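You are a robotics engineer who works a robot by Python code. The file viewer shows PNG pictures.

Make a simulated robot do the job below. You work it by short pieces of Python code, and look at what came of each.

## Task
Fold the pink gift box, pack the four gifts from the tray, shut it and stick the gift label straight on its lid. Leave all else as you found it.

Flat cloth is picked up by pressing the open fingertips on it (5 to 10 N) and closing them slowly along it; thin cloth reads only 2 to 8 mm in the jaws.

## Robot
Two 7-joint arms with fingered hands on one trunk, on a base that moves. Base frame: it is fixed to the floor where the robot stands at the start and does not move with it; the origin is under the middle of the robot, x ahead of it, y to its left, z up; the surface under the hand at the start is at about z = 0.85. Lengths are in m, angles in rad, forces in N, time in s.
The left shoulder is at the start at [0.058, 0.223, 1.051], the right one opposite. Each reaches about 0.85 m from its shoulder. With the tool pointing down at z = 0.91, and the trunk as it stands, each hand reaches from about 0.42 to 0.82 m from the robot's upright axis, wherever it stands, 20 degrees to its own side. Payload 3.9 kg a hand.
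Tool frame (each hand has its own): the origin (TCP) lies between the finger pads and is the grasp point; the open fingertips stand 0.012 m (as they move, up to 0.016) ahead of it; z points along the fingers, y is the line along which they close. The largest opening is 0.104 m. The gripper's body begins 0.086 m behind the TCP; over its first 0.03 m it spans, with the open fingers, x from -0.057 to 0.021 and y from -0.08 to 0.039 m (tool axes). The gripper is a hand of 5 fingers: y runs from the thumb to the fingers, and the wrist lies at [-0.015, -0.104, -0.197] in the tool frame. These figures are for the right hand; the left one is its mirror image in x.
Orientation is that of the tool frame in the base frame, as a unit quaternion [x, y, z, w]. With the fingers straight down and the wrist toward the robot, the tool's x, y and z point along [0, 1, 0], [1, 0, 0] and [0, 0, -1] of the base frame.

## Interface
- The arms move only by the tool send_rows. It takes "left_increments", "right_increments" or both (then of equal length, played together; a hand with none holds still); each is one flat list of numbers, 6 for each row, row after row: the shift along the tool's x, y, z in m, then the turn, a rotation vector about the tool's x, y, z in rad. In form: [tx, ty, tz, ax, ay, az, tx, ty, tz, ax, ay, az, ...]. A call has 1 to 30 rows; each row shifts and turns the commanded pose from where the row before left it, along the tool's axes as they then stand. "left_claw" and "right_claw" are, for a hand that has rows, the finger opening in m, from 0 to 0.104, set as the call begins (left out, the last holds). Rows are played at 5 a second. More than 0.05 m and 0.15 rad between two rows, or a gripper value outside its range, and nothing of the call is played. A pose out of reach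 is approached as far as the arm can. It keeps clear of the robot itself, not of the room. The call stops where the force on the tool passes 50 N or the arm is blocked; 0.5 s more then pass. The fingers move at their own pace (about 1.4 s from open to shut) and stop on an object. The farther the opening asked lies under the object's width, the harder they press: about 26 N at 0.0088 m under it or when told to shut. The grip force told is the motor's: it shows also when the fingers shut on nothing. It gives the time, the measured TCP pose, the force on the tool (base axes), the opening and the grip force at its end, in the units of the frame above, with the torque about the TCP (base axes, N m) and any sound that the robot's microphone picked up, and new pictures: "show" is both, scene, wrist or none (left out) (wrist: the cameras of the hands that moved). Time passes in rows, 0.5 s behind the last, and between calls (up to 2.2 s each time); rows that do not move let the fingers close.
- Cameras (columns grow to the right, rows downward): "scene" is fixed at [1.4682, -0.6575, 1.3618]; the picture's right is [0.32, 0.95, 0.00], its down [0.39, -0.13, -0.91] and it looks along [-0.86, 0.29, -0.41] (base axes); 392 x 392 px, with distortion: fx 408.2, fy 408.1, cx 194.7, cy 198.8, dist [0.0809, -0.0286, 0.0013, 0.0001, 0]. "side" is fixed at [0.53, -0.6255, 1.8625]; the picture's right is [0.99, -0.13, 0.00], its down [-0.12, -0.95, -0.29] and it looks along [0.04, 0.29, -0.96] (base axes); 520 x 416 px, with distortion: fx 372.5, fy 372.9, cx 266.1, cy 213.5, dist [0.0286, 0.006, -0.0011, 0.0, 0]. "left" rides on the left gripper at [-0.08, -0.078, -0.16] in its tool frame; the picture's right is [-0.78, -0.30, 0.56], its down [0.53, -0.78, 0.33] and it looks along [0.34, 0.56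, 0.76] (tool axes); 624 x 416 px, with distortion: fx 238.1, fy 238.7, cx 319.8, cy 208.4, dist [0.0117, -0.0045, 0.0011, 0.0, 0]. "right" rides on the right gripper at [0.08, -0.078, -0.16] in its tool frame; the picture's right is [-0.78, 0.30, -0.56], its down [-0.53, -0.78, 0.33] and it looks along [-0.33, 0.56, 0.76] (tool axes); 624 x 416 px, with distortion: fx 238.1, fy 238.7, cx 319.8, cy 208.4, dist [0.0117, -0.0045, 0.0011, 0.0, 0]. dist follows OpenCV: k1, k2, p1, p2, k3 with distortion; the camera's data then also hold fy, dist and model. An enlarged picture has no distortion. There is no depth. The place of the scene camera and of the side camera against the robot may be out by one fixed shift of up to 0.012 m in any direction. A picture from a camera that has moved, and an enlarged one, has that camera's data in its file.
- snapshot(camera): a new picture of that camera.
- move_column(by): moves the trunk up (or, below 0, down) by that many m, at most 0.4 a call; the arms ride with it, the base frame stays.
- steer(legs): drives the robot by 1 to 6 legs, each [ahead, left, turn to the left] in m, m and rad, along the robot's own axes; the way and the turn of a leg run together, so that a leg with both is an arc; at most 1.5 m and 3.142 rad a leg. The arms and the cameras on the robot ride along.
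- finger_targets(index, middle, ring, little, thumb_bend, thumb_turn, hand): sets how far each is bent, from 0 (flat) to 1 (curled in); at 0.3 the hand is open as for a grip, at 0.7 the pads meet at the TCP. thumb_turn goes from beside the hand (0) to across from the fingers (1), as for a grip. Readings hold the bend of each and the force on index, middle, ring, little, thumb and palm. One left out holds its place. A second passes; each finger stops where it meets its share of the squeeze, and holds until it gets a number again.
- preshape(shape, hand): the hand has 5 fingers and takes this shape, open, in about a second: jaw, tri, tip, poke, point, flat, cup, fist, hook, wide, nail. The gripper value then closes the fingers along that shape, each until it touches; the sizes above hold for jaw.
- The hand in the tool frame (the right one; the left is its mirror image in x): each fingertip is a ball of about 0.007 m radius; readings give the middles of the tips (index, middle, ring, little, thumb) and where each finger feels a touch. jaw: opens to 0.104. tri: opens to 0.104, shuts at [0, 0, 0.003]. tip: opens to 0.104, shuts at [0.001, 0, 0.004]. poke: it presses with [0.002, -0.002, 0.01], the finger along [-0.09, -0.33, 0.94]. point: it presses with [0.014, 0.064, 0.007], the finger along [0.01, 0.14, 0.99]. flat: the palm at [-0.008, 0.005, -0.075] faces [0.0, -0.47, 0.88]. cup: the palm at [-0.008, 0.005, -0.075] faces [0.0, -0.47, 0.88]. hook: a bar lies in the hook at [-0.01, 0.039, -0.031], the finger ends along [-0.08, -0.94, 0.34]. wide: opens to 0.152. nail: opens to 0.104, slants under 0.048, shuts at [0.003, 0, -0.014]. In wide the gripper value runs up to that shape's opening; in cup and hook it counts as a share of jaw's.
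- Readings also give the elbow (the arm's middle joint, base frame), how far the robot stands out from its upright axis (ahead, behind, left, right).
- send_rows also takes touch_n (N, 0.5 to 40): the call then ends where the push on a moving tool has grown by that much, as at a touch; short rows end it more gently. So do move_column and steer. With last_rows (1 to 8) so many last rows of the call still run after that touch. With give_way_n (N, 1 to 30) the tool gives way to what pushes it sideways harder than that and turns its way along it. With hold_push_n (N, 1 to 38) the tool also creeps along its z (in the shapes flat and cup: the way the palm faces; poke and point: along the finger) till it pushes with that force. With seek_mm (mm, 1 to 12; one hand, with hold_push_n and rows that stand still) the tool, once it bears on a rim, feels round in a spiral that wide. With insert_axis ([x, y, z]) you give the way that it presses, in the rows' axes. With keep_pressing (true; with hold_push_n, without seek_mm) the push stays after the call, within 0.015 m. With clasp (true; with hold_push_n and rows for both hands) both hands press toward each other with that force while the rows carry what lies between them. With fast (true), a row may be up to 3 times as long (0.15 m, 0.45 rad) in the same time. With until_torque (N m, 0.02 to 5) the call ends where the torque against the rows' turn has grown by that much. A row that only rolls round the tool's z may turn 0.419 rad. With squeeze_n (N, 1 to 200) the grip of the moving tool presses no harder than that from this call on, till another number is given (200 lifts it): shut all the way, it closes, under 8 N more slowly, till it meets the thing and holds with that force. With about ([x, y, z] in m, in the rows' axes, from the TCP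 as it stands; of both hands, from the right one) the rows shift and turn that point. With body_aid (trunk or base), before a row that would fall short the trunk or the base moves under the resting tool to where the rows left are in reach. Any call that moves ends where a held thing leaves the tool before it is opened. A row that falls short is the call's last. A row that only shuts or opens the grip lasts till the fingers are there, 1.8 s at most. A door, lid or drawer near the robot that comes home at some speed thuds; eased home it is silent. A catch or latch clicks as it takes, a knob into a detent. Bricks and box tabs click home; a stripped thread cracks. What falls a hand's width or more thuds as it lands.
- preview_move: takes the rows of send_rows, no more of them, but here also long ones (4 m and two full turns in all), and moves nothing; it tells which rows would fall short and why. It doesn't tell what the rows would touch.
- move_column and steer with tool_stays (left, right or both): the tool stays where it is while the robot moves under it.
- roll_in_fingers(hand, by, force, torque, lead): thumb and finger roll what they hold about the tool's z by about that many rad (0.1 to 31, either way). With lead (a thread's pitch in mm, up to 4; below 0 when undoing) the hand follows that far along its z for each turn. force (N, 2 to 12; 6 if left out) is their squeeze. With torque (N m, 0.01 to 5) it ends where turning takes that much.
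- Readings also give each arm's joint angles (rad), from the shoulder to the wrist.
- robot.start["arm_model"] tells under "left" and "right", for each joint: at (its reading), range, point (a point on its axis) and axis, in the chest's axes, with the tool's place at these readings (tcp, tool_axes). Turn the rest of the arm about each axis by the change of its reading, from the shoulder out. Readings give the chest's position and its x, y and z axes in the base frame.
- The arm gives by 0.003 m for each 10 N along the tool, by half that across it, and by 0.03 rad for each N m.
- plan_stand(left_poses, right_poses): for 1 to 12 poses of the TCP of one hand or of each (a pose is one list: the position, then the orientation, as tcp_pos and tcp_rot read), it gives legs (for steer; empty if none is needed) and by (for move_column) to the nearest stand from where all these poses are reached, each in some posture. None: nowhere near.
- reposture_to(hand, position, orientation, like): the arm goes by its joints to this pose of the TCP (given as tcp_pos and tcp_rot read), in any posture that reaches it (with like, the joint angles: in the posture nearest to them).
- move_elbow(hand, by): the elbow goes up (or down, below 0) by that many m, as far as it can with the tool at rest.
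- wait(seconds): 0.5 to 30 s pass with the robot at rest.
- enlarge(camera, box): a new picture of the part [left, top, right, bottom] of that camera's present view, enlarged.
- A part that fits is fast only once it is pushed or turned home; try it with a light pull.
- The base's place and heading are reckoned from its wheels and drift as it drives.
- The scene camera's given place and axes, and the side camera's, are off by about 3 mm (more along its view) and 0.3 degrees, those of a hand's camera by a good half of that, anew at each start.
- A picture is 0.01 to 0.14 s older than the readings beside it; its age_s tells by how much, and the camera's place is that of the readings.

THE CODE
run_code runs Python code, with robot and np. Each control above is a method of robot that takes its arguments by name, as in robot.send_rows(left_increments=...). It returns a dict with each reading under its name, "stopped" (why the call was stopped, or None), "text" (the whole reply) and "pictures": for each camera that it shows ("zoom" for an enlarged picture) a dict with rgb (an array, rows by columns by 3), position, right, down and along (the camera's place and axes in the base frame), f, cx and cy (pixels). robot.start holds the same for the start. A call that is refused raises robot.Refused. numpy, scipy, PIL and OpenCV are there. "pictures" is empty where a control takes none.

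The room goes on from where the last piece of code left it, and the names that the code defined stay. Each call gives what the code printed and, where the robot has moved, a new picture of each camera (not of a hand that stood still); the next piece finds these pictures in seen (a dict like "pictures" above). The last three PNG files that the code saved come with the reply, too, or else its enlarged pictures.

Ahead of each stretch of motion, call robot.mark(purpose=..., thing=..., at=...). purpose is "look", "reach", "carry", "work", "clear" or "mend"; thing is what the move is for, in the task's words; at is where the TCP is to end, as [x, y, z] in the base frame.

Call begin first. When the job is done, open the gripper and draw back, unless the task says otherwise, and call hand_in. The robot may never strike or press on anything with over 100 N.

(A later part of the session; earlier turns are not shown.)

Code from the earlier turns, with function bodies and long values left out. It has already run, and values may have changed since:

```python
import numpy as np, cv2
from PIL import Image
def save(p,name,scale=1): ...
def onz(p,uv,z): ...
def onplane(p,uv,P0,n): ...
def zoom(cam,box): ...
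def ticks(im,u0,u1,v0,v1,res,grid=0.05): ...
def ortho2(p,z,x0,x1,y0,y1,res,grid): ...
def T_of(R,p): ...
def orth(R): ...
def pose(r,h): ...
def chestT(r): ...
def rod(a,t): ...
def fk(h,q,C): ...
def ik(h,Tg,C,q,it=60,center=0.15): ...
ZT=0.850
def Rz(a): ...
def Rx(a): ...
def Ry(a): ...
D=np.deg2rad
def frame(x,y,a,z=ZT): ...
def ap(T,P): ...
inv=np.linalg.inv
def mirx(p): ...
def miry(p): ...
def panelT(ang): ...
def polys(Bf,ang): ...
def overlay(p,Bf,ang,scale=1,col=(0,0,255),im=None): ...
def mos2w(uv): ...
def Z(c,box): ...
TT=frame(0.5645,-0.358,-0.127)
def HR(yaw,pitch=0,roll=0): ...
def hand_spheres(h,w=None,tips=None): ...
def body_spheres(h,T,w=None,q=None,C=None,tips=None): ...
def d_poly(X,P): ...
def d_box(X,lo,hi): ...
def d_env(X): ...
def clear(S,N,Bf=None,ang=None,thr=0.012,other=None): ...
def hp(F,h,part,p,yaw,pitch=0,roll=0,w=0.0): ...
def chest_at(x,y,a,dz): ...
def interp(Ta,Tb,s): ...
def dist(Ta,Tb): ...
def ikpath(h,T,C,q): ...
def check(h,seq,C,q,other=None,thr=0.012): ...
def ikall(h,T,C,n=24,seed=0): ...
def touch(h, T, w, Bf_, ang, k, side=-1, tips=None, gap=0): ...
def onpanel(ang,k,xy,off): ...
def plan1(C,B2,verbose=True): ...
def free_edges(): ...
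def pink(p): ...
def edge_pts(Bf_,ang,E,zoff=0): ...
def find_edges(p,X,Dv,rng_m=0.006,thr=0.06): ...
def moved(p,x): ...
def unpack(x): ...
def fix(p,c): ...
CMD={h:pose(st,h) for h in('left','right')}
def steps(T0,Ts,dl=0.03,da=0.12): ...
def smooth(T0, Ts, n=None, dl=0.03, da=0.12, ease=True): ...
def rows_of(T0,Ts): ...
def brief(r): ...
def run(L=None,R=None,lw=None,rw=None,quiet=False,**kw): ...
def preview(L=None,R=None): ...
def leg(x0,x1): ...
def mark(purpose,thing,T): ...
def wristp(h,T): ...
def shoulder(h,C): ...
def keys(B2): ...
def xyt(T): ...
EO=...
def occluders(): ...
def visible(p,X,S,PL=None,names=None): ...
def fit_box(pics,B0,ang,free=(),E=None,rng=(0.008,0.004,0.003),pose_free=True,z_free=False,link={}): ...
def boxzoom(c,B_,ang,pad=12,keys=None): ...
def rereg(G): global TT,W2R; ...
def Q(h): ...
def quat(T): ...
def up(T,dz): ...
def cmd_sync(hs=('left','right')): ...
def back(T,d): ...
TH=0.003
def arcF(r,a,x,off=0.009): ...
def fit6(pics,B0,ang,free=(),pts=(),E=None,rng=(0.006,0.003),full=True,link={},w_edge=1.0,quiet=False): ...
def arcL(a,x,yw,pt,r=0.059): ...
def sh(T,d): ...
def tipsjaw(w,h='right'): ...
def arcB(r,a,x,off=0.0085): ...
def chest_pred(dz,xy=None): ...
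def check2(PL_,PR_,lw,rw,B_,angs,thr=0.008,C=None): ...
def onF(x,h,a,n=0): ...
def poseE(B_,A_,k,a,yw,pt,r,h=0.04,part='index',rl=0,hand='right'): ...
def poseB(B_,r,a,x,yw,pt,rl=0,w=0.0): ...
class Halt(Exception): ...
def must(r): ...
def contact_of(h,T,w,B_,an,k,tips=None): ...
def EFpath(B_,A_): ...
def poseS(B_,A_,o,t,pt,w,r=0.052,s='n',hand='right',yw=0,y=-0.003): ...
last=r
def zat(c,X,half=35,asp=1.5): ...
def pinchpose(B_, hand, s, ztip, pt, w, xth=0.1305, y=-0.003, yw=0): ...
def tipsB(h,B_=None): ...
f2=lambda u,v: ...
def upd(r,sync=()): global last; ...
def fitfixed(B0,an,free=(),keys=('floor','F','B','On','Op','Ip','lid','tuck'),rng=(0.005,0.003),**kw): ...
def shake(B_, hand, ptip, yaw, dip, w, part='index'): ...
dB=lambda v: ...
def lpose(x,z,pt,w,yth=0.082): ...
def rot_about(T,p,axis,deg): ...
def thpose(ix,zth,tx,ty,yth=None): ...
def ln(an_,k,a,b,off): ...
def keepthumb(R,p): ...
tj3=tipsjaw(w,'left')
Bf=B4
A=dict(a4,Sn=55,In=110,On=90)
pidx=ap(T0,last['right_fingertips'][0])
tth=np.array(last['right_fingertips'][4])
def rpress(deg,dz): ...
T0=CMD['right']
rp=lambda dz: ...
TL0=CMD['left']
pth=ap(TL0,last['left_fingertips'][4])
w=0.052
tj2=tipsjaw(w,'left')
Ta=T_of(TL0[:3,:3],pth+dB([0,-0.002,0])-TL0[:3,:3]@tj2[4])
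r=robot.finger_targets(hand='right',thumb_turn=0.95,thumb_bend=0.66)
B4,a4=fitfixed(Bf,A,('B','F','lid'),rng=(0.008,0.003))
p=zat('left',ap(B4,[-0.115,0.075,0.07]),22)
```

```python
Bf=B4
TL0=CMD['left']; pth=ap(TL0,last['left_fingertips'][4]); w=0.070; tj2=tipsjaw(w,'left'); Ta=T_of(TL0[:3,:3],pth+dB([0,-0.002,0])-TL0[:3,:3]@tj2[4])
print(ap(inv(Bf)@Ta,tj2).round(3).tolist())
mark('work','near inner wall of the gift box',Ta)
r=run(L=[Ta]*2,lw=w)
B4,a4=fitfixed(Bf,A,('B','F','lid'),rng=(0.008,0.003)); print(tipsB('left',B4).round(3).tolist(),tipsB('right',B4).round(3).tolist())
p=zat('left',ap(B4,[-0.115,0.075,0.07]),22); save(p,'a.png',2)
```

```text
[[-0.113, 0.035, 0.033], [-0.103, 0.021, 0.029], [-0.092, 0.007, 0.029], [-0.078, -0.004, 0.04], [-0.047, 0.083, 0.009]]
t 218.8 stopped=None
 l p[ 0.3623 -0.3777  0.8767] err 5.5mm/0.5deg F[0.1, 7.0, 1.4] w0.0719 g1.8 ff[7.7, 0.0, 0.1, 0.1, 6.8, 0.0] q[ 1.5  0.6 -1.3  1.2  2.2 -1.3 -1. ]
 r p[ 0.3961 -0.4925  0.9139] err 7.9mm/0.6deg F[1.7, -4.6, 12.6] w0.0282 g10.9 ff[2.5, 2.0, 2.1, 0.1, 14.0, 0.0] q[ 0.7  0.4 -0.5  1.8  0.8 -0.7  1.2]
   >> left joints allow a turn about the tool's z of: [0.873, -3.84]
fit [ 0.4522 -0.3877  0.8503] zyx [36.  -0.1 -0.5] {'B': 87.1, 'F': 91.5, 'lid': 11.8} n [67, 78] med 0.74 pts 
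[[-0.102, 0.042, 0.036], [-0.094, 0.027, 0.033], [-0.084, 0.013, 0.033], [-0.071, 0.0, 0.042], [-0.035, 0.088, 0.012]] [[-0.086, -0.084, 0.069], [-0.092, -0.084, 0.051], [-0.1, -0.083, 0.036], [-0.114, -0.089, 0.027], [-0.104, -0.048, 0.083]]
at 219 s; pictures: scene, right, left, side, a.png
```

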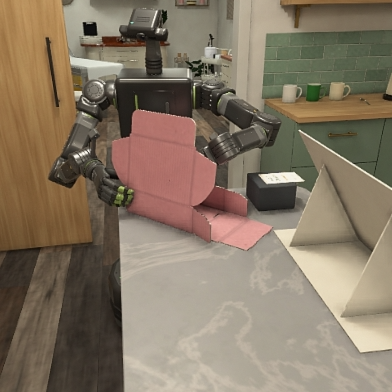

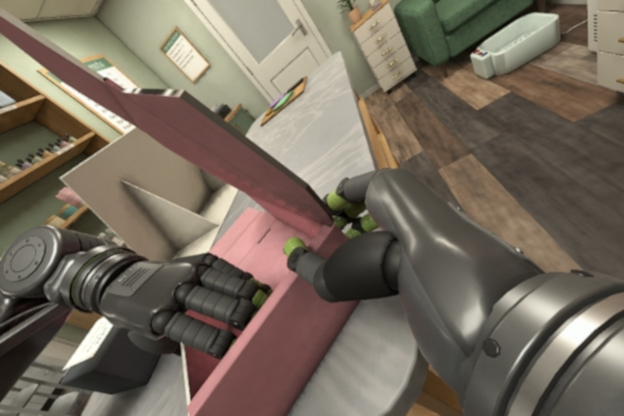

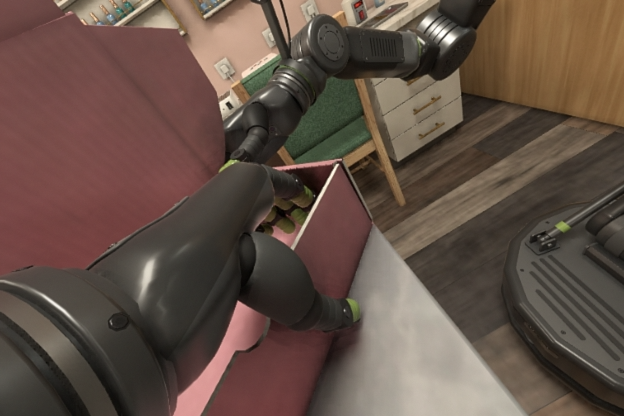

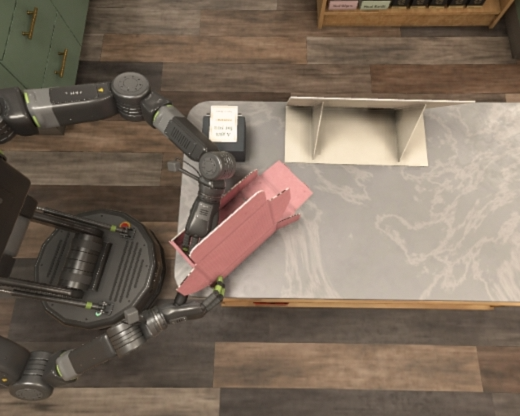

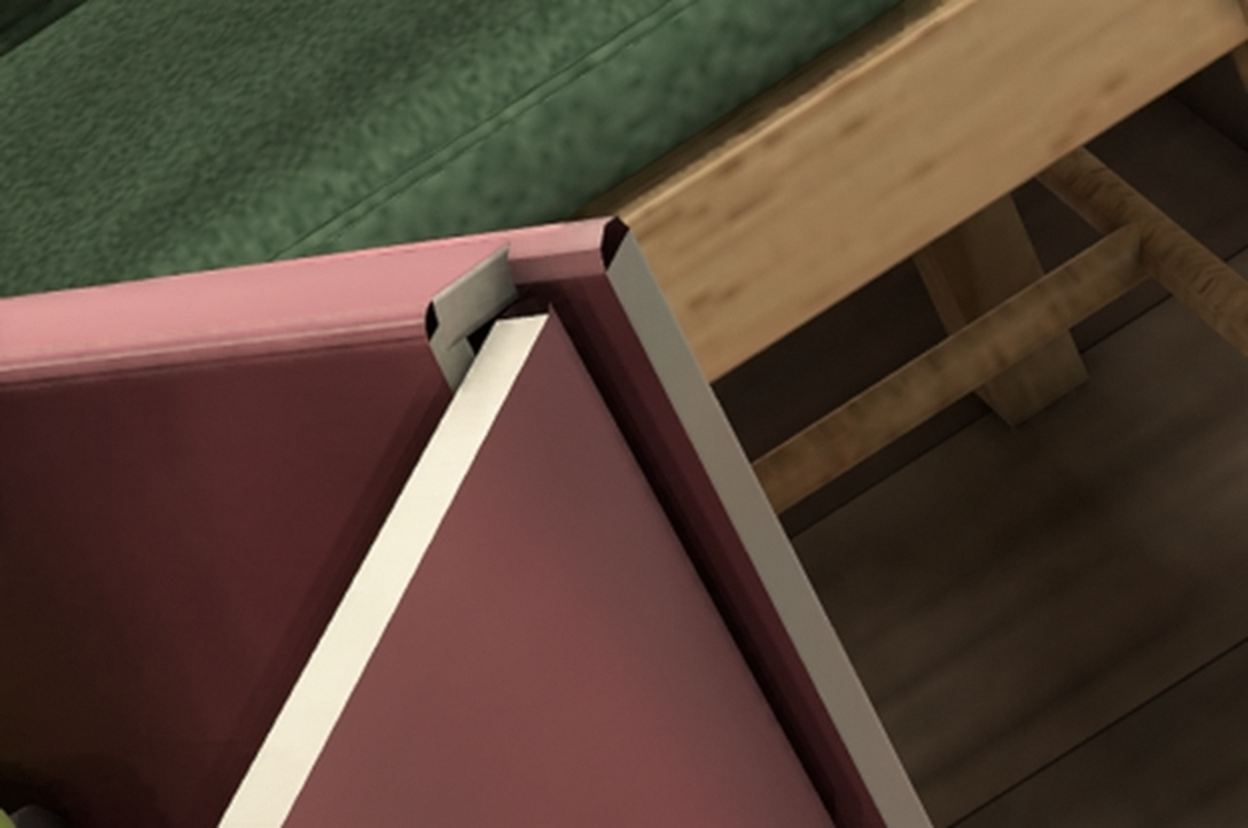

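```python
A=dict(a4,Sn=62,In=113,On=89)
pl=boxzoom('left',B4,A,keys=['On','F'],pad=15); pr=boxzoom('right',B4,A,keys=['On','F','B'],pad=15)
Bfl=frame(*xyt(B4)) if False else frame(xyt(B4)[0],xyt(B4)[1],xyt(B4)[2])
B5,a5=fit6([pl,boxzoom('side',B4,A,pad=5),boxzoom('scene',B4,A,pad=5)],Bfl,A,free=('B','F','lid'),full=False,rng=(0.006,0.003)); Bf=B5; A=a5
Cc=chestT(last); oR=body_spheres('right',pose(last,'right'),None,Q('right'),Cc,tips=last['right_fingertips'])
for yw,pt,rl in [(-180,3,0),(-172,3,0),(-165,3,0),(-172,3,8),(-172,3,-8)]:
    T=hp(Bf,'left','tcp',[-0.115,0.047,0.022],yw,pt,rl); q,e,er=ikpath('left',T,Cc,Q('left'))
    print(yw,pt,rl,'ik %.0f/%.0f'%(e*1000,np.rad2deg(er)),q.round(1),ap(inv(Bf)@T,[0.015,-0.104,-0.197]).round(3),clear(*body_spheres('left',T,0.045,q,Cc),Bf,dict(A,Sn=88,In=90),0.02,oR))
print(xyt(inv(TT)@Bf))
```

```text
fit [ 0.4518 -0.3884  0.85  ] zyx [36.2 -0.   0. ] {'B': 88.0, 'F': 91.1, 'lid': 11.4} n [7, 76, 89] med 0.59 pts 
-180 3 0 ik 0/0 [ 1.5  0.3 -1.3  1.1  2.  -1.6 -1.4] [-0.001  0.032  0.213] ['thumbTip-table 10', 'thumbTip-floor 7', 'thumb-F 12', 'thumb-eFn 17', 'littleTip-eBn 20', 'palm-On 11', 'palm-Sn 11', 'palm-In 14', 'palm-other:thumb 33']
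-172 3 0 ik 0/0 [ 1.5  0.3 -1.3  1.2  2.  -1.5 -1.3] [0.    0.048 0.213] ['thumbTip-table 10', 'thumbTip-floor 7', 'thumb-F 7', 'littleTip-eFn 15', 'littleTip-eBn 13', 'little-On 8', 'little-Sn 8', 'palm-In 11', 'palm-other:thumb 31']
-165 3 0 ik 0/0 [ 1.5  0.4 -1.3  1.3  2.  -1.4 -1.1] [-0.001  0.062  0.213] ['thumbTip-table 10', 'thumbTip-floor 7', 'thumb-F 4', 'littleTip-eFn 10', 'littleTip-eBn 6', 'little-On 2', 'little-Sn 2', 'little-In 9', 'little-other:thumb 28']
-172 3 8 ik 0/0 [ 1.5  0.4 -1.3  1.3  1.9 -1.4 -1.3] [-0.004  0.075  0.214] ['thumbTip-table 10', 'thumbTip-floor 7', 'thumb-F 0', 'littleTip-eFn 15', 'littleTip-eBn 14', 'palm-On 11', 'palm-Sn 11', 'thumb-In 12', 'little-other:thumb 39']
-172 3 -8 ik 0/0 [ 1.6  0.3 -1.3  1.   2.  -1.6 -1.2] [0.004 0.022 0.209] ['thumbTip-table 10', 'thumbTip-floor 7', 'thumb-F 14', 'littleTip-eFn 15', 'little-eBn 11', 'little-On 4', 'little-Sn 4', 'palm-In 5', 'palm-other:thumb 18']
[-0.1080707  -0.04427262  0.76086113]
at 219 s; pictures: 608_zoom.png, 610_zoom.png, 612_zoom.png
```

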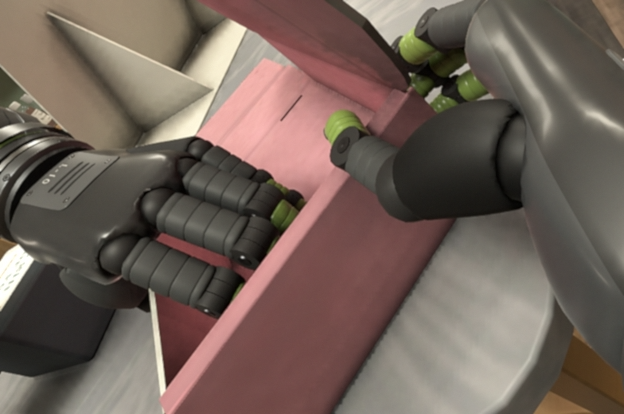

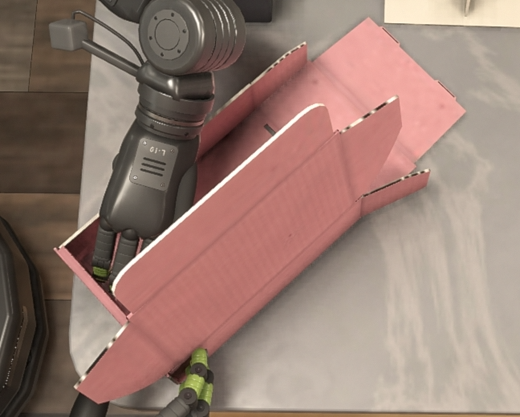

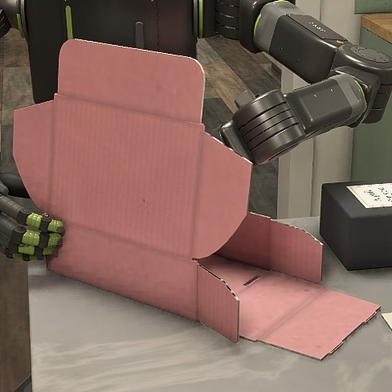

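```python
cmd_sync(('left',))
T0=CMD['left']; Tb_=T0@T_of(np.eye(3),[0,-0.010,0]); Tb_=up(Tb_,0.008)
Tpin=hp(Bf,'left','tcp',[-0.1145,0.045,0.021],-180,3,0)
Ka=up(Tb_,0.05); Kb=interp(Tb_,Tpin,0.3); Kb[:3,3]=ap(Bf,[-0.07,0.068,0.108]); Kc=hp(Bf,'left','tcp',[-0.105,0.052,0.112],-172,3,5); Kd=hp(Bf,'left','tcp',[-0.113,0.046,0.095],-180,3,2)
P1=[Tb_]+smooth(Tb_,[Ka,Kb,Kc,Kd],n=12); P2=smooth(Kd,[Tpin],n=6)
q=Q('left'); prev=T0
for i,T in enumerate(P1+P2):
    w=0.07 if i<len(P1) else 0.05
    q,e,er=ikpath('left',T,Cc,q); print(i,'d %.3f %.2f'%dist(prev,T),'ik %.0f'%(e*1000),q.round(1),clear(*body_spheres('left',T,w,q,Cc),Bf,A,0.008,oR)); prev=T
preview(L=P1+P2);
```

```text
left cmd-meas [-0.9 -3.1 -1.2]
0 d 0.011 0.00 ik 0 [ 1.4  0.6 -1.2  1.2  2.2 -1.3 -1. ] ['thumb-F -5', 'indexTip-In 4']
1 d 0.019 0.00 ik 0 [ 1.4  0.6 -1.2  1.2  2.2 -1.3 -1. ] ['thumb-F -1', 'indexTip-In 6']
2 d 0.018 0.00 ik 0 [ 1.5  0.6 -1.1  1.2  2.1 -1.4 -0.9] ['thumb-F 3', 'indexTip-Sn 8', 'indexTip-In 8']
3 d 0.016 0.02 ik 0 [ 1.5  0.5 -1.1  1.2  2.1 -1.4 -0.9] ['thumb-F 5']
4 d 0.015 0.08 ik 0 [ 1.5  0.5 -1.1  1.2  2.1 -1.5 -0.9] ['thumbTip-F 7']
5 d 0.011 0.09 ik 0 [ 1.5  0.5 -1.1  1.2  2.1 -1.5 -1. ] []
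6 d 0.006 0.09 ik 0 [ 1.5  0.5 -1.1  1.2  2.1 -1.6 -1. ] []
7 d 0.009 0.09 ik 0 [ 1.6  0.4 -1.1  1.2  2.  -1.6 -1.1] []
8 d 0.010 0.09 ik 0 [ 1.6  0.4 -1.1  1.2  2.  -1.6 -1.1] []
9 d 0.009 0.08 ik 0 [ 1.6  0.4 -1.1  1.2  2.  -1.6 -1.1] []
10 d 0.007 0.07 ik 0 [ 1.6  0.4 -1.1  1.2  2.  -1.6 -1.2] []
11 d 0.009 0.07 ik 0 [ 1.6  0.3 -1.2  1.2  2.  -1.6 -1.3] []
12 d 0.011 0.06 ik 0 [ 1.6  0.3 -1.2  1.1  2.  -1.7 -1.3] []
13 d 0.011 0.01 ik 0 [ 1.6  0.3 -1.2  1.1  2.  -1.7 -1.3] ['littleTip-other:thumb 40']
14 d 0.013 0.01 ik 0 [ 1.6  0.3 -1.2  1.1  2.  -1.7 -1.3] ['little-other:thumb 38']
15 d 0.014 0.01 ik 0 [ 1.6  0.3 -1.2  1.1  2.  -1.6 -1.4] ['little-other:thumb 37']
16 d 0.014 0.01 ik 0 [ 1.6  0.3 -1.2  1.1  2.  -1.6 -1.4] ['little-other:thumb 35']
17 d 0.013 0.01 ik 0 [ 1.5  0.3 -1.3  1.1  2.  -1.6 -1.4] ['little-other:thumb 34']
18 d 0.011 0.01 ik 0 [ 1.5  0.3 -1.3  1.1  2.  -1.6 -1.4] ['thumbTip-floor 6', 'palm-other:thumb 30']
every row is in reach
at 219 s; pictures: scene, side
```

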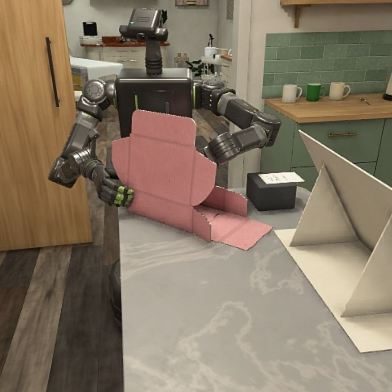

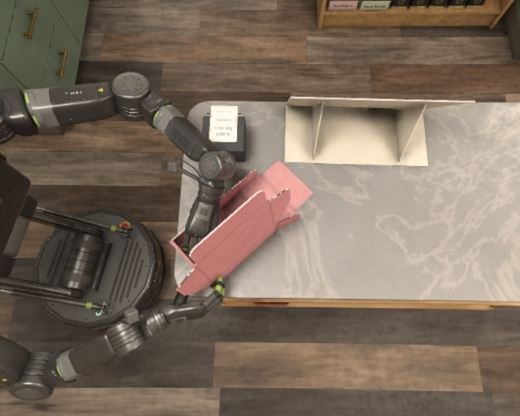

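```python
Tb_=sh(up(T0@T_of(np.eye(3),[0,-0.013,0]),0.006),dB([0,0.004,0])); Ka=up(Tb_,0.05)
P1=[Tb_]+smooth(Tb_,[Ka,Kb,Kc,Kd],n=12)
mark('reach','near side wall of the gift box',Tpin)
r=must(run(L=P1)); upd(r,('left',))
B4,a4=fitfixed(Bf,A,('B','F','lid'),rng=(0.008,0.003)); print(tipsB('left',B4).round(3).tolist(),tipsB('right',B4).round(3).tolist())
save(boxzoom('left',B4,A,keys=['On','In'],pad=25),'a.png',2)
```

```text
t 221.0 stopped=stopped in row 9 (right hand): the held thing left the tool; the commanded pose is now the measured one
 l p[ 0.3515 -0.3829  0.9578] err 41.5mm/21.8deg F[-0.2, -0.4, 0.2] w0.0706 g0.0 ff[0.0, 0.0, 0.1, 0.0, 0.1, 0.0] q[ 1.6  0.5 -1.2  1.2  2.2 -1.5 -1.1]
 r p[ 0.3995 -0.4923  0.9238] err 17.5mm/1.4deg F[2.0, 0.9, 10.7] w0.0454 g6.2 ff[0.0, 0.0, 0.0, 0.0, 11.1, 0.0] q[ 0.7  0.4 -0.5  1.8  0.8 -0.7  1.2]
   >> left joints allow a turn about the tool's z of: [0.698, -4.189]
   >> stopped in row 9 (right hand): the held thing left the tool; the commanded pose is now the measured one
Traceback (most recent call last):
  File "code116", line 4, in <module>
    r=must(run(L=P1)); upd(r,('left',))
  File "code63", line 4, in must
    if r['stopped']: raise Halt(r['stopped'])
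                     ^^^^^^^^^^^^^^^^^^^^^^^^
Halt: stopped in row 9 (right hand): the held thing left the tool; the commanded pose is now the measured one
at 221 s; pictures: scene, right, left, side
```

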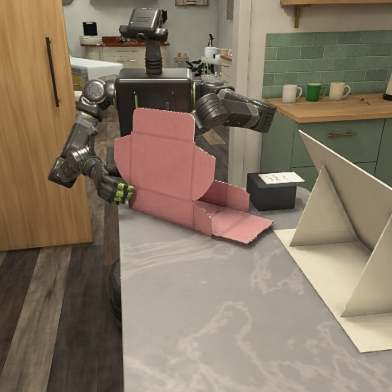

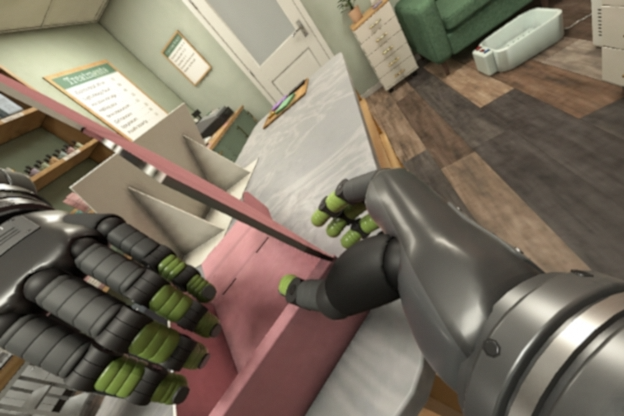

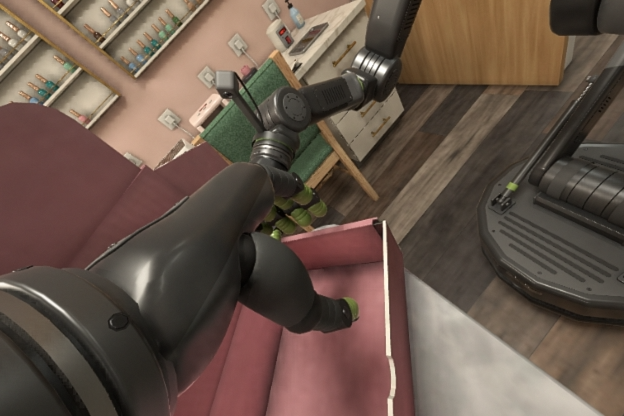

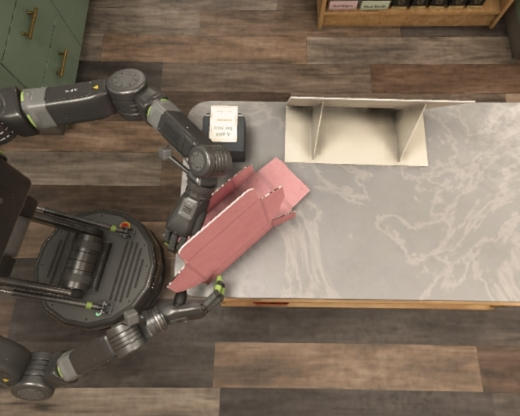

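```python
cmd_sync()
B4,a4=fitfixed(Bf,A,('B','F','lid'),rng=(0.02,0.008,0.003)); print(tipsB('left',B4).round(3).tolist(),tipsB('right',B4).round(3).tolist(),last['right_bend'],last['right_touch'])
print(xyt(inv(TT)@B4))
pl=boxzoom('left',B4,A,keys=['On','In'],pad=12); save(pl,'a.png',2); Image.fromarray(overlay(pl,B4,a4,2)).save('b.png'); save(boxzoom('right',B4,A,keys=['On','In'],pad=25),'c.png',2)
```

```text
left cmd-meas [-0.3 -0.1  1.6]
right cmd-meas [-2.  -0.2 -5.7]
fit [ 0.4365 -0.3828  0.85  ] zyx [35.8 -0.   0. ] {'B': 91.0, 'F': 73.6, 'lid': 8.4} n [52, 70] med 0.64 pts 
[[-0.111, 0.041, 0.112], [-0.105, 0.025, 0.111], [-0.099, 0.009, 0.114], [-0.092, -0.005, 0.126], [-0.03, 0.064, 0.098]] [[-0.074, -0.096, 0.079], [-0.078, -0.097, 0.062], [-0.087, -0.097, 0.048], [-0.101, -0.104, 0.037], [-0.099, -0.041, 0.083]] [0.49, 0.5, 0.53, 0.54, 0.59, 0.96] [None, None, None, None, [0.0045, -0.0288, -0.0013]]
[-0.12393144 -0.0406656   0.75361193]
at 221 s; pictures: scene, side, a.png, b.png, c.png
```

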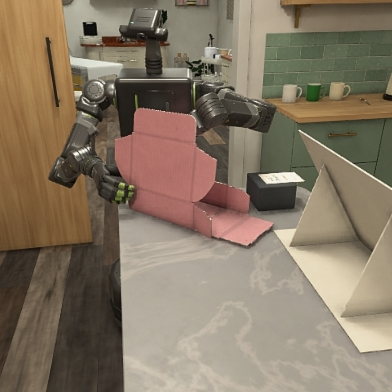

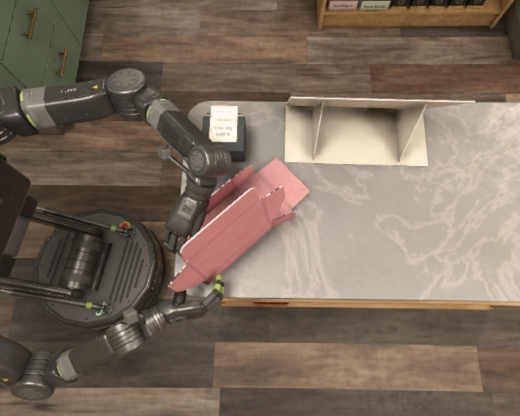

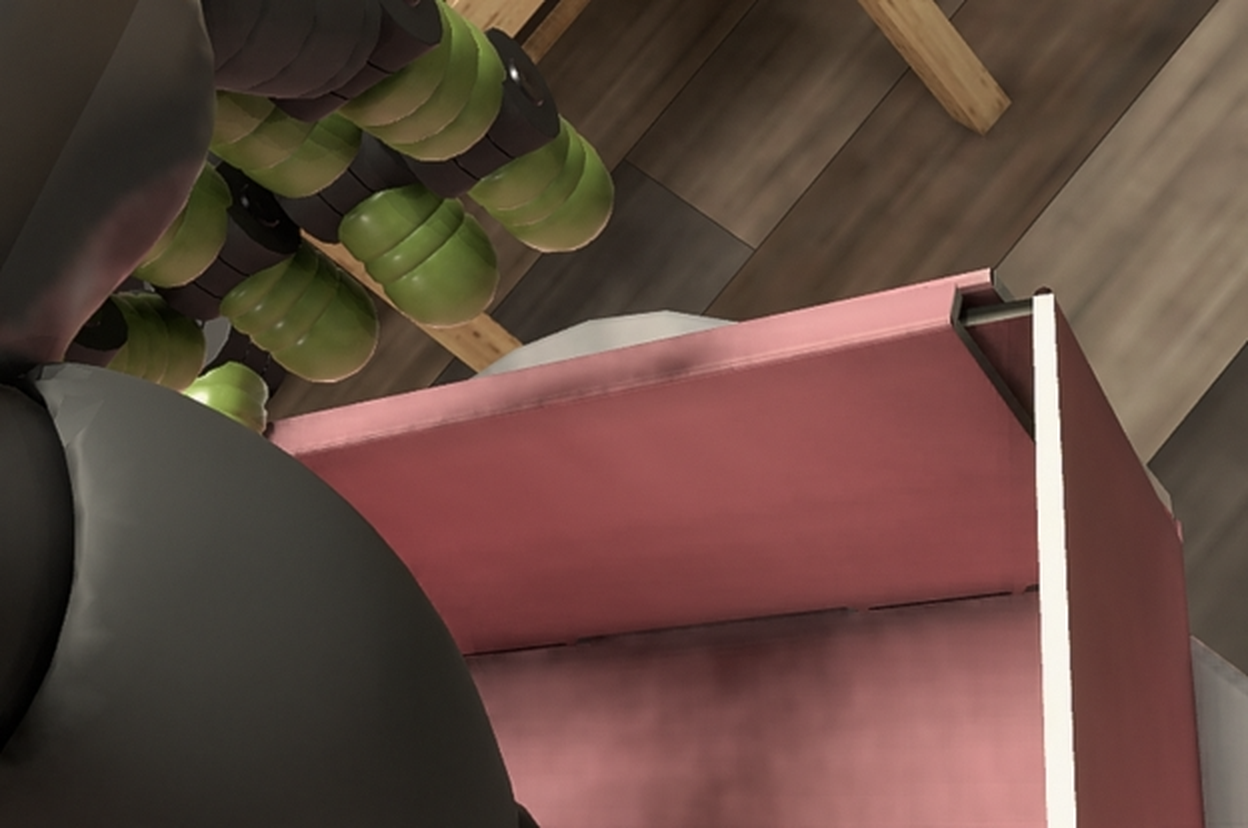

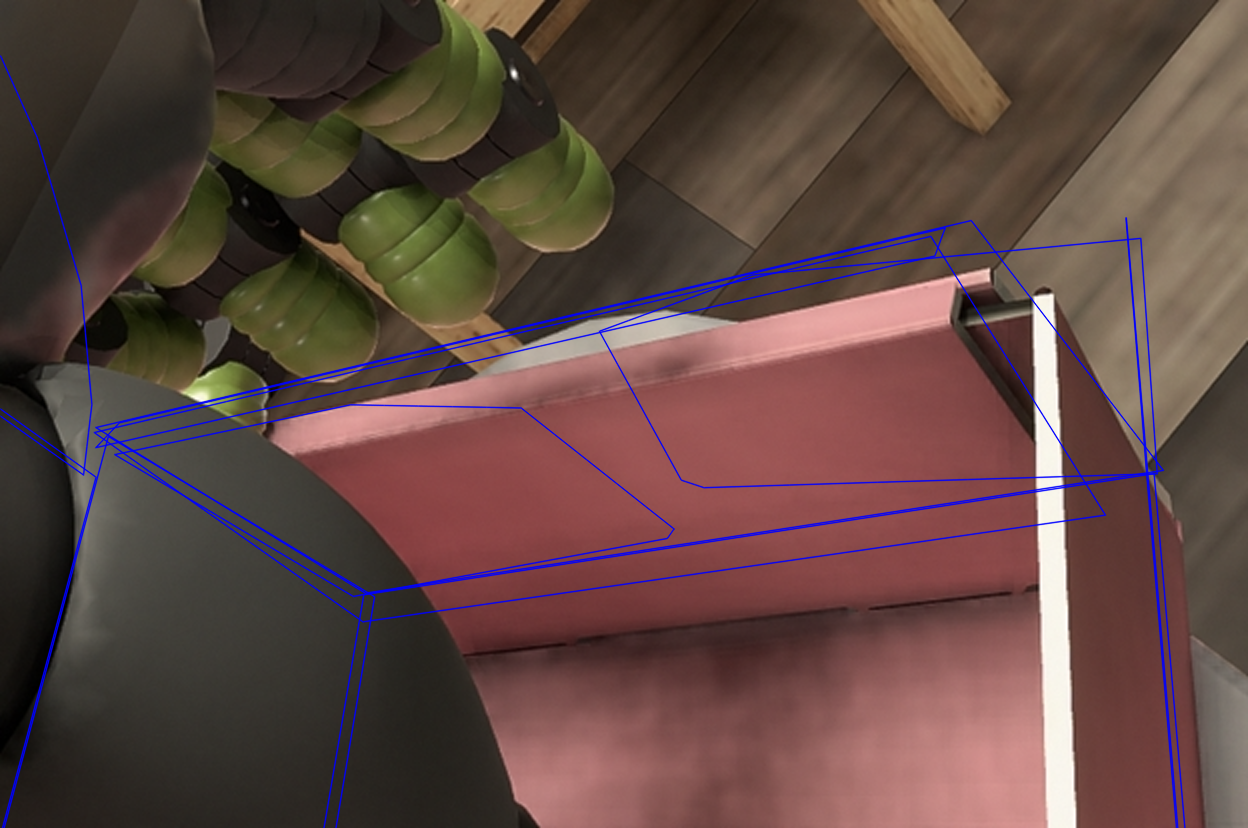

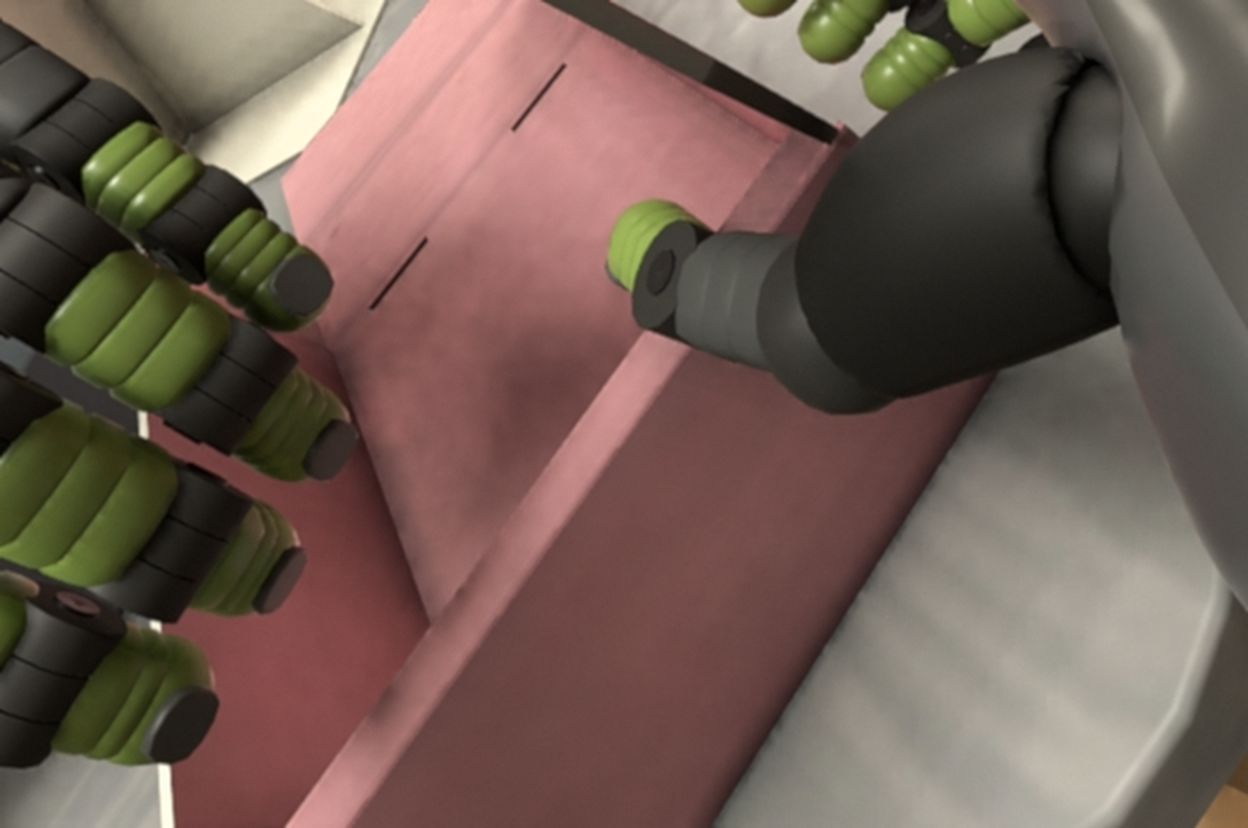

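```python
def multifit(B0,an,free,pics,dxy=0.012,da=4,n=14,seed=0):
    import io,contextlib
    rs=np.random.RandomState(seed); best=None; x,y,a=xyt(B0)
    for i in range(n):
        Bi=frame(x+rs.uniform(-dxy,dxy)*(i>0),y+rs.uniform(-dxy,dxy)*(i>0),a+D(rs.uniform(-da,da))*(i>0))
        B_,a_=fit6(pics,Bi,an,free=(),full=False,rng=(0.01,0.005),quiet=True)
        X,Dv=edge_pts(B_,a_,EO); S=occluders(); sc=0
        for p in pics:
            ok=np.where(visible(p,X,S,polys(B_,a_),[e[0] for e in EO]))[0]; sc+=len(find_edges(p,X[ok],Dv[ok],0.0025))
        if best is None or sc>best[0]: best=(sc,B_)
    return fit6(pics,best[1],an,free=free,full=False,rng=(0.005,0.003))
ps=boxzoom('side',Bf,A,pad=12); pc=boxzoom('scene',Bf,A,pad=12)
B4,a4=multifit(frame(0.446,-0.383,D(39)),dict(A,F=86,B=86),('B','F','lid'),[ps,pc])
Image.fromarray(overlay(ps,B4,a4,2)).save('a.png'); Image.fromarray(overlay(pl,B4,a4,2)).save('b.png')
print(tipsB('left',B4).round(3).tolist(),tipsB('right',B4).round(3).tolist(),xyt(inv(TT)@B4))
for uv in [(860,612),(1018,595),(570,644),(1180,535)]:
    print(ap(inv(B4),onz(pl,f2(*uv),ZT+0.003)).round(4))
```

```text
fit [ 0.4312 -0.3754  0.85  ] zyx [35.6 -0.  -0. ] {'B': 84.0, 'F': 84.3, 'lid': 15.3} n [41, 90] med 0.67 pts 
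[[-0.111, 0.032, 0.112], [-0.105, 0.015, 0.111], [-0.099, -0.0, 0.114], [-0.092, -0.014, 0.126], [-0.031, 0.055, 0.098]] [[-0.074, -0.105, 0.079], [-0.078, -0.106, 0.062], [-0.087, -0.106, 0.048], [-0.1, -0.113, 0.037], [-0.099, -0.051, 0.083]] [-0.13018447 -0.03401498  0.75015569]
[[-0.1     0.0193  0.003 ]]
[[-0.0996  0.0457  0.003 ]]
[[-0.1005 -0.0366  0.003 ]]
[[-0.1059  0.0708  0.003 ]]
at 221 s; pictures: a.png, b.png
```

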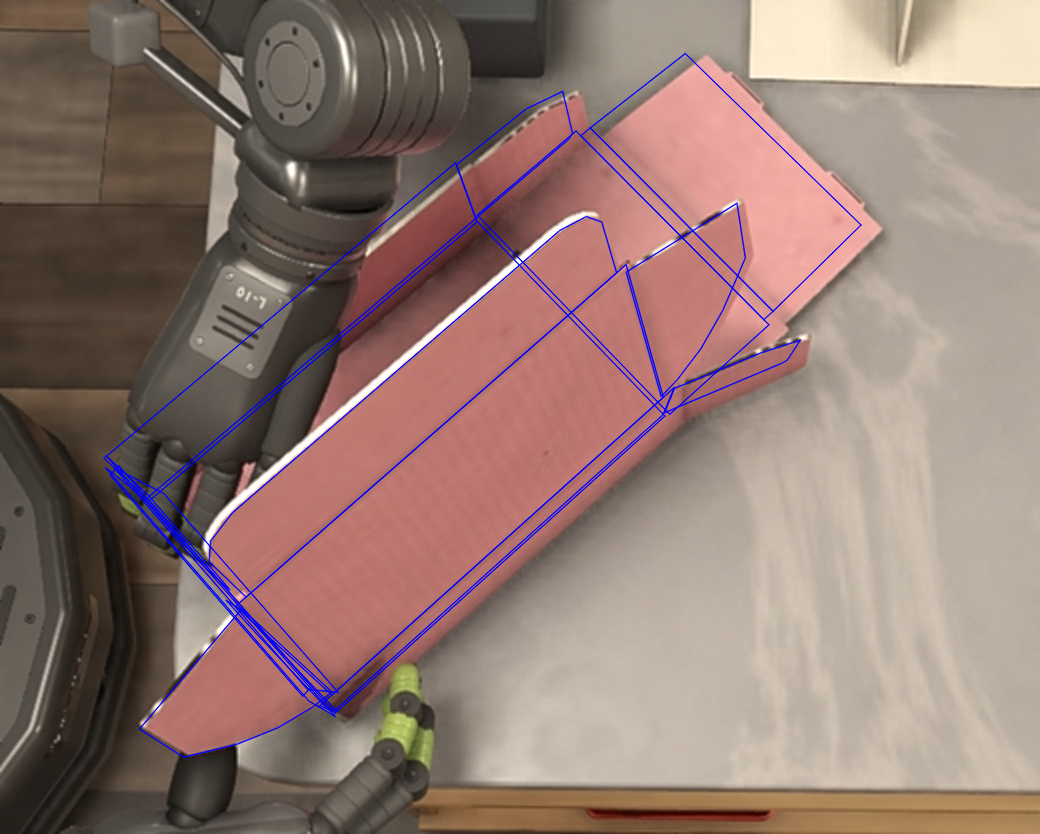

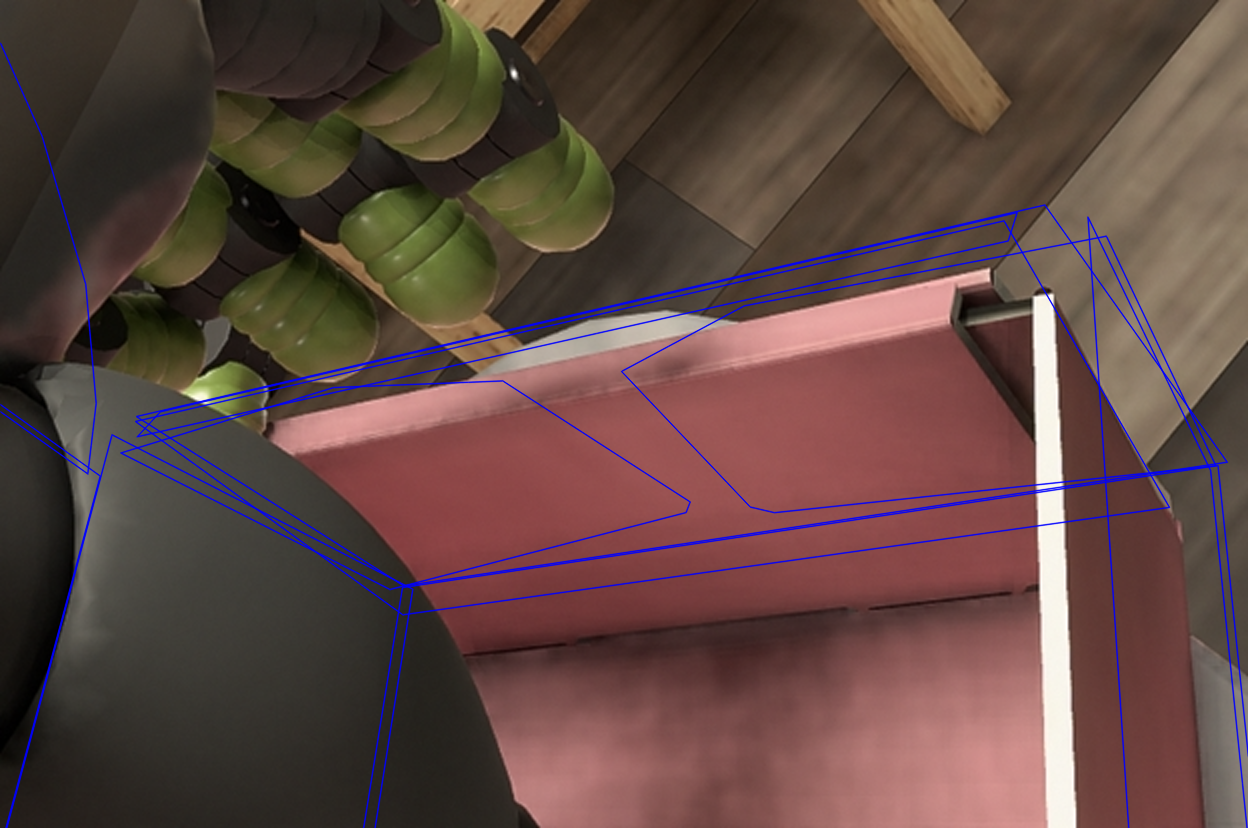

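```python
pts=[(ps,'Ip',(0.2707,0.0712),f2(707,56)),(ps,'Ip',(0.2707,-0.0712),f2(882,229)),(ps,'lid',(0.1086,-0.303,-TH/2),f2(627,265)),(ps,'fn',(-0.1717,-0.2737,-TH/2),f2(141,724)),
(pl,'F',(-0.1162,0.1505,-TH),f2(1054,294)),(pl,'floor',(-0.1162,0.0788,-TH),f2(1181,537)),(pl,'On',(-0.1935,0.0783,-TH),f2(993,268))]
B4,a4=fit6([ps,pc],frame(0.44,-0.383,D(36)),dict(A,F=86,B=87,lid=11,On=90),free=('B','F','lid','On'),pts=pts,full=True,rng=(0.006,0.003))
Image.fromarray(overlay(pc,B4,a4,2)).save('a.png'); Image.fromarray(overlay(pl,B4,a4,2)).save('b.png')
print(tipsB('left',B4).round(3).tolist(),tipsB('right',B4).round(3).tolist(),xyt(inv(TT)@B4))
for uv in [(860,612),(1018,595),(570,644)]:
    print(ap(inv(B4),onplane(pl,f2(*uv),ap(B4,[0,0,0.003]),B4[:3,2])).round(4))
print(ap(B4,[[-0.118,0.078,0],[-0.118,-0.078,0],[0.118,0.078,0],[0.118,-0.078,0],[0.27,0,0]]).round(4))
```

```text
fit [ 0.441  -0.3797  0.8513] zyx [35.2 -1.3  0. ] {'B': 89.4, 'F': 83.4, 'lid': 10.5, 'On': 93.1} n [64, 88] med 0.55 pts [1. 1. 0. 1. 1. 0. 1. 3. 1. 4. 0. 3. 1. 0.]
[[-0.114, 0.04, 0.114], [-0.108, 0.024, 0.112], [-0.102, 0.008, 0.115], [-0.095, -0.006, 0.127], [-0.034, 0.064, 0.097]] [[-0.077, -0.096, 0.08], [-0.082, -0.098, 0.062], [-0.091, -0.097, 0.049], [-0.104, -0.105, 0.038], [-0.102, -0.042, 0.084]] [-0.11987793 -0.03697442  0.74376635]
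[[-0.1061  0.0272  0.003 ]]
[[-0.1059  0.0538  0.003 ]]
[[-0.1064 -0.0289  0.003 ]]
[[ 0.2997 -0.384   0.8486]
 [ 0.3896 -0.5114  0.8485]
 [ 0.4924 -0.2479  0.854 ]
 [ 0.5824 -0.3753  0.8539]
 [ 0.6615 -0.224   0.8575]]
at 221 s; pictures: a.png, b.png
```

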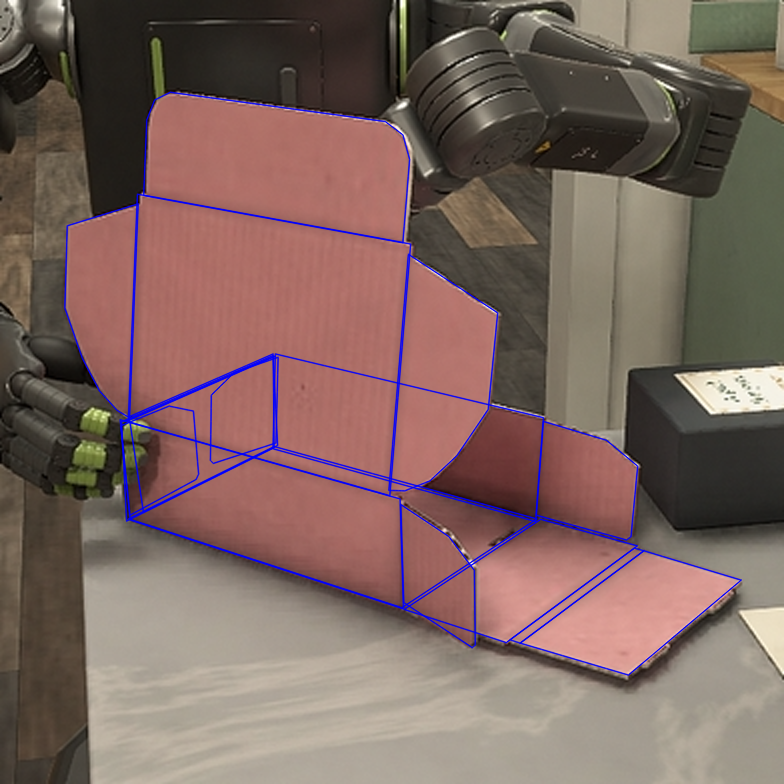

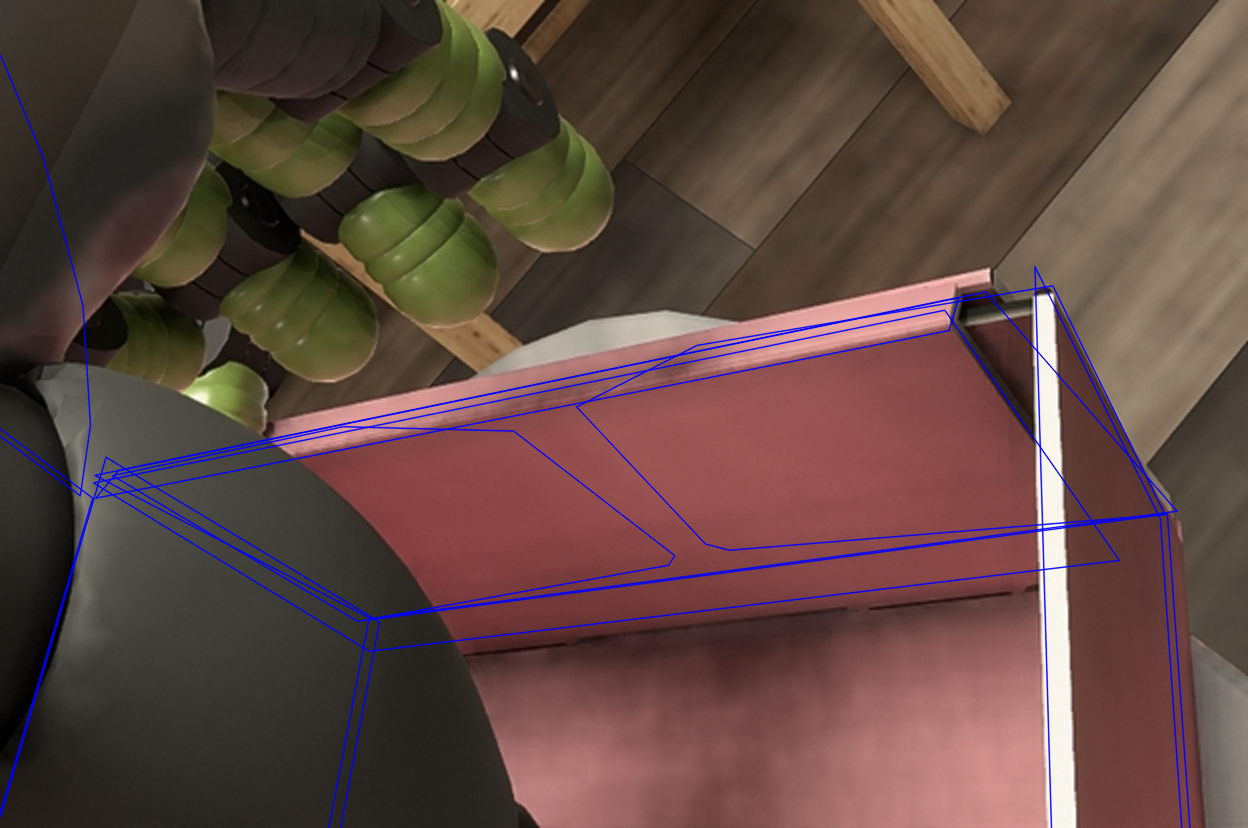

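```python
Bf=B4; A=dict(a4,Sn=62,In=110)
Tpin=hp(Bf,'left','tcp',[-0.112,0.045,0.020],-180,3,0); Kd=hp(Bf,'left','tcp',[-0.111,0.046,0.098],-180,3,2); Kc=hp(Bf,'left','tcp',[-0.103,0.05,0.112],-172,3,5)
P=smooth(CMD['left'],[Kc,Kd,Tpin],n=13)
Cc=chestT(last); oR=body_spheres('right',pose(last,'right'),None,Q('right'),Cc,tips=last['right_fingertips']); q=Q('left'); ok=True
for i,T in enumerate(P):
    q,e,er=ikpath('left',T,Cc,q); c=clear(*body_spheres('left',T,0.055,q,Cc),Bf,A,0.008,oR); print(i,'ik %.0f'%(e*1000),c)
    ok&=e<0.002 and all(float(s.split()[-1])>2 for s in c)
if ok:
    mark('reach','near side wall of the gift box',Tpin)
    r=must(run(L=P,lw=0.055)); print(tipsB('left').round(3).tolist(),tipsB('right').round(3).tolist())
    save(boxzoom('left',Bf,A,keys=['On','In'],pad=25),'a.png',2)
```

```text
0 ik 0 []
1 ik 0 []
2 ik 0 []
3 ik 0 []
4 ik 0 []
5 ik 0 []
6 ik 0 []
7 ik 0 []
8 ik 0 []
9 ik 0 []
10 ik 0 []
11 ik 0 ['palm-other:thumb 37']
12 ik 0 ['thumbTip-table 8', 'thumbTip-floor 5', 'palm-other:thumb 29']
t 225.1 stopped=None
 l p[ 0.3236 -0.4076  0.8696] err 1.0mm/0.3deg F[-0.1, -0.8, 0.3] w0.0550 g0.0 ff[0.1, 0.0, 0.0, 0.0, 0.0, 0.0] q[ 1.6  0.3 -1.4  1.2  2.  -1.5 -1.4]
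 r p[ 0.3965 -0.4901  0.9258] err 8.1mm/0.3deg F[0.7, 2.5, 12.0] w0.0416 g6.1 ff[0.0, 0.0, 0.1, 0.1, 12.4, 0.0] q[ 0.7  0.4 -0.5  1.8  0.8 -0.7  1.2]
   >> left joints allow a turn about the tool's z of: [1.571, -4.189]
[[-0.145, 0.051, 0.019], [-0.147, 0.034, 0.019], [-0.147, 0.018, 0.023], [-0.148, 0.003, 0.035], [-0.077, 0.045, 0.017]] [[-0.078, -0.093, 0.082], [-0.082, -0.094, 0.065], [-0.092, -0.094, 0.051], [-0.105, -0.101, 0.04], [-0.105, -0.043, 0.085]]
at 225 s; pictures: scene, left, side, a.png
```

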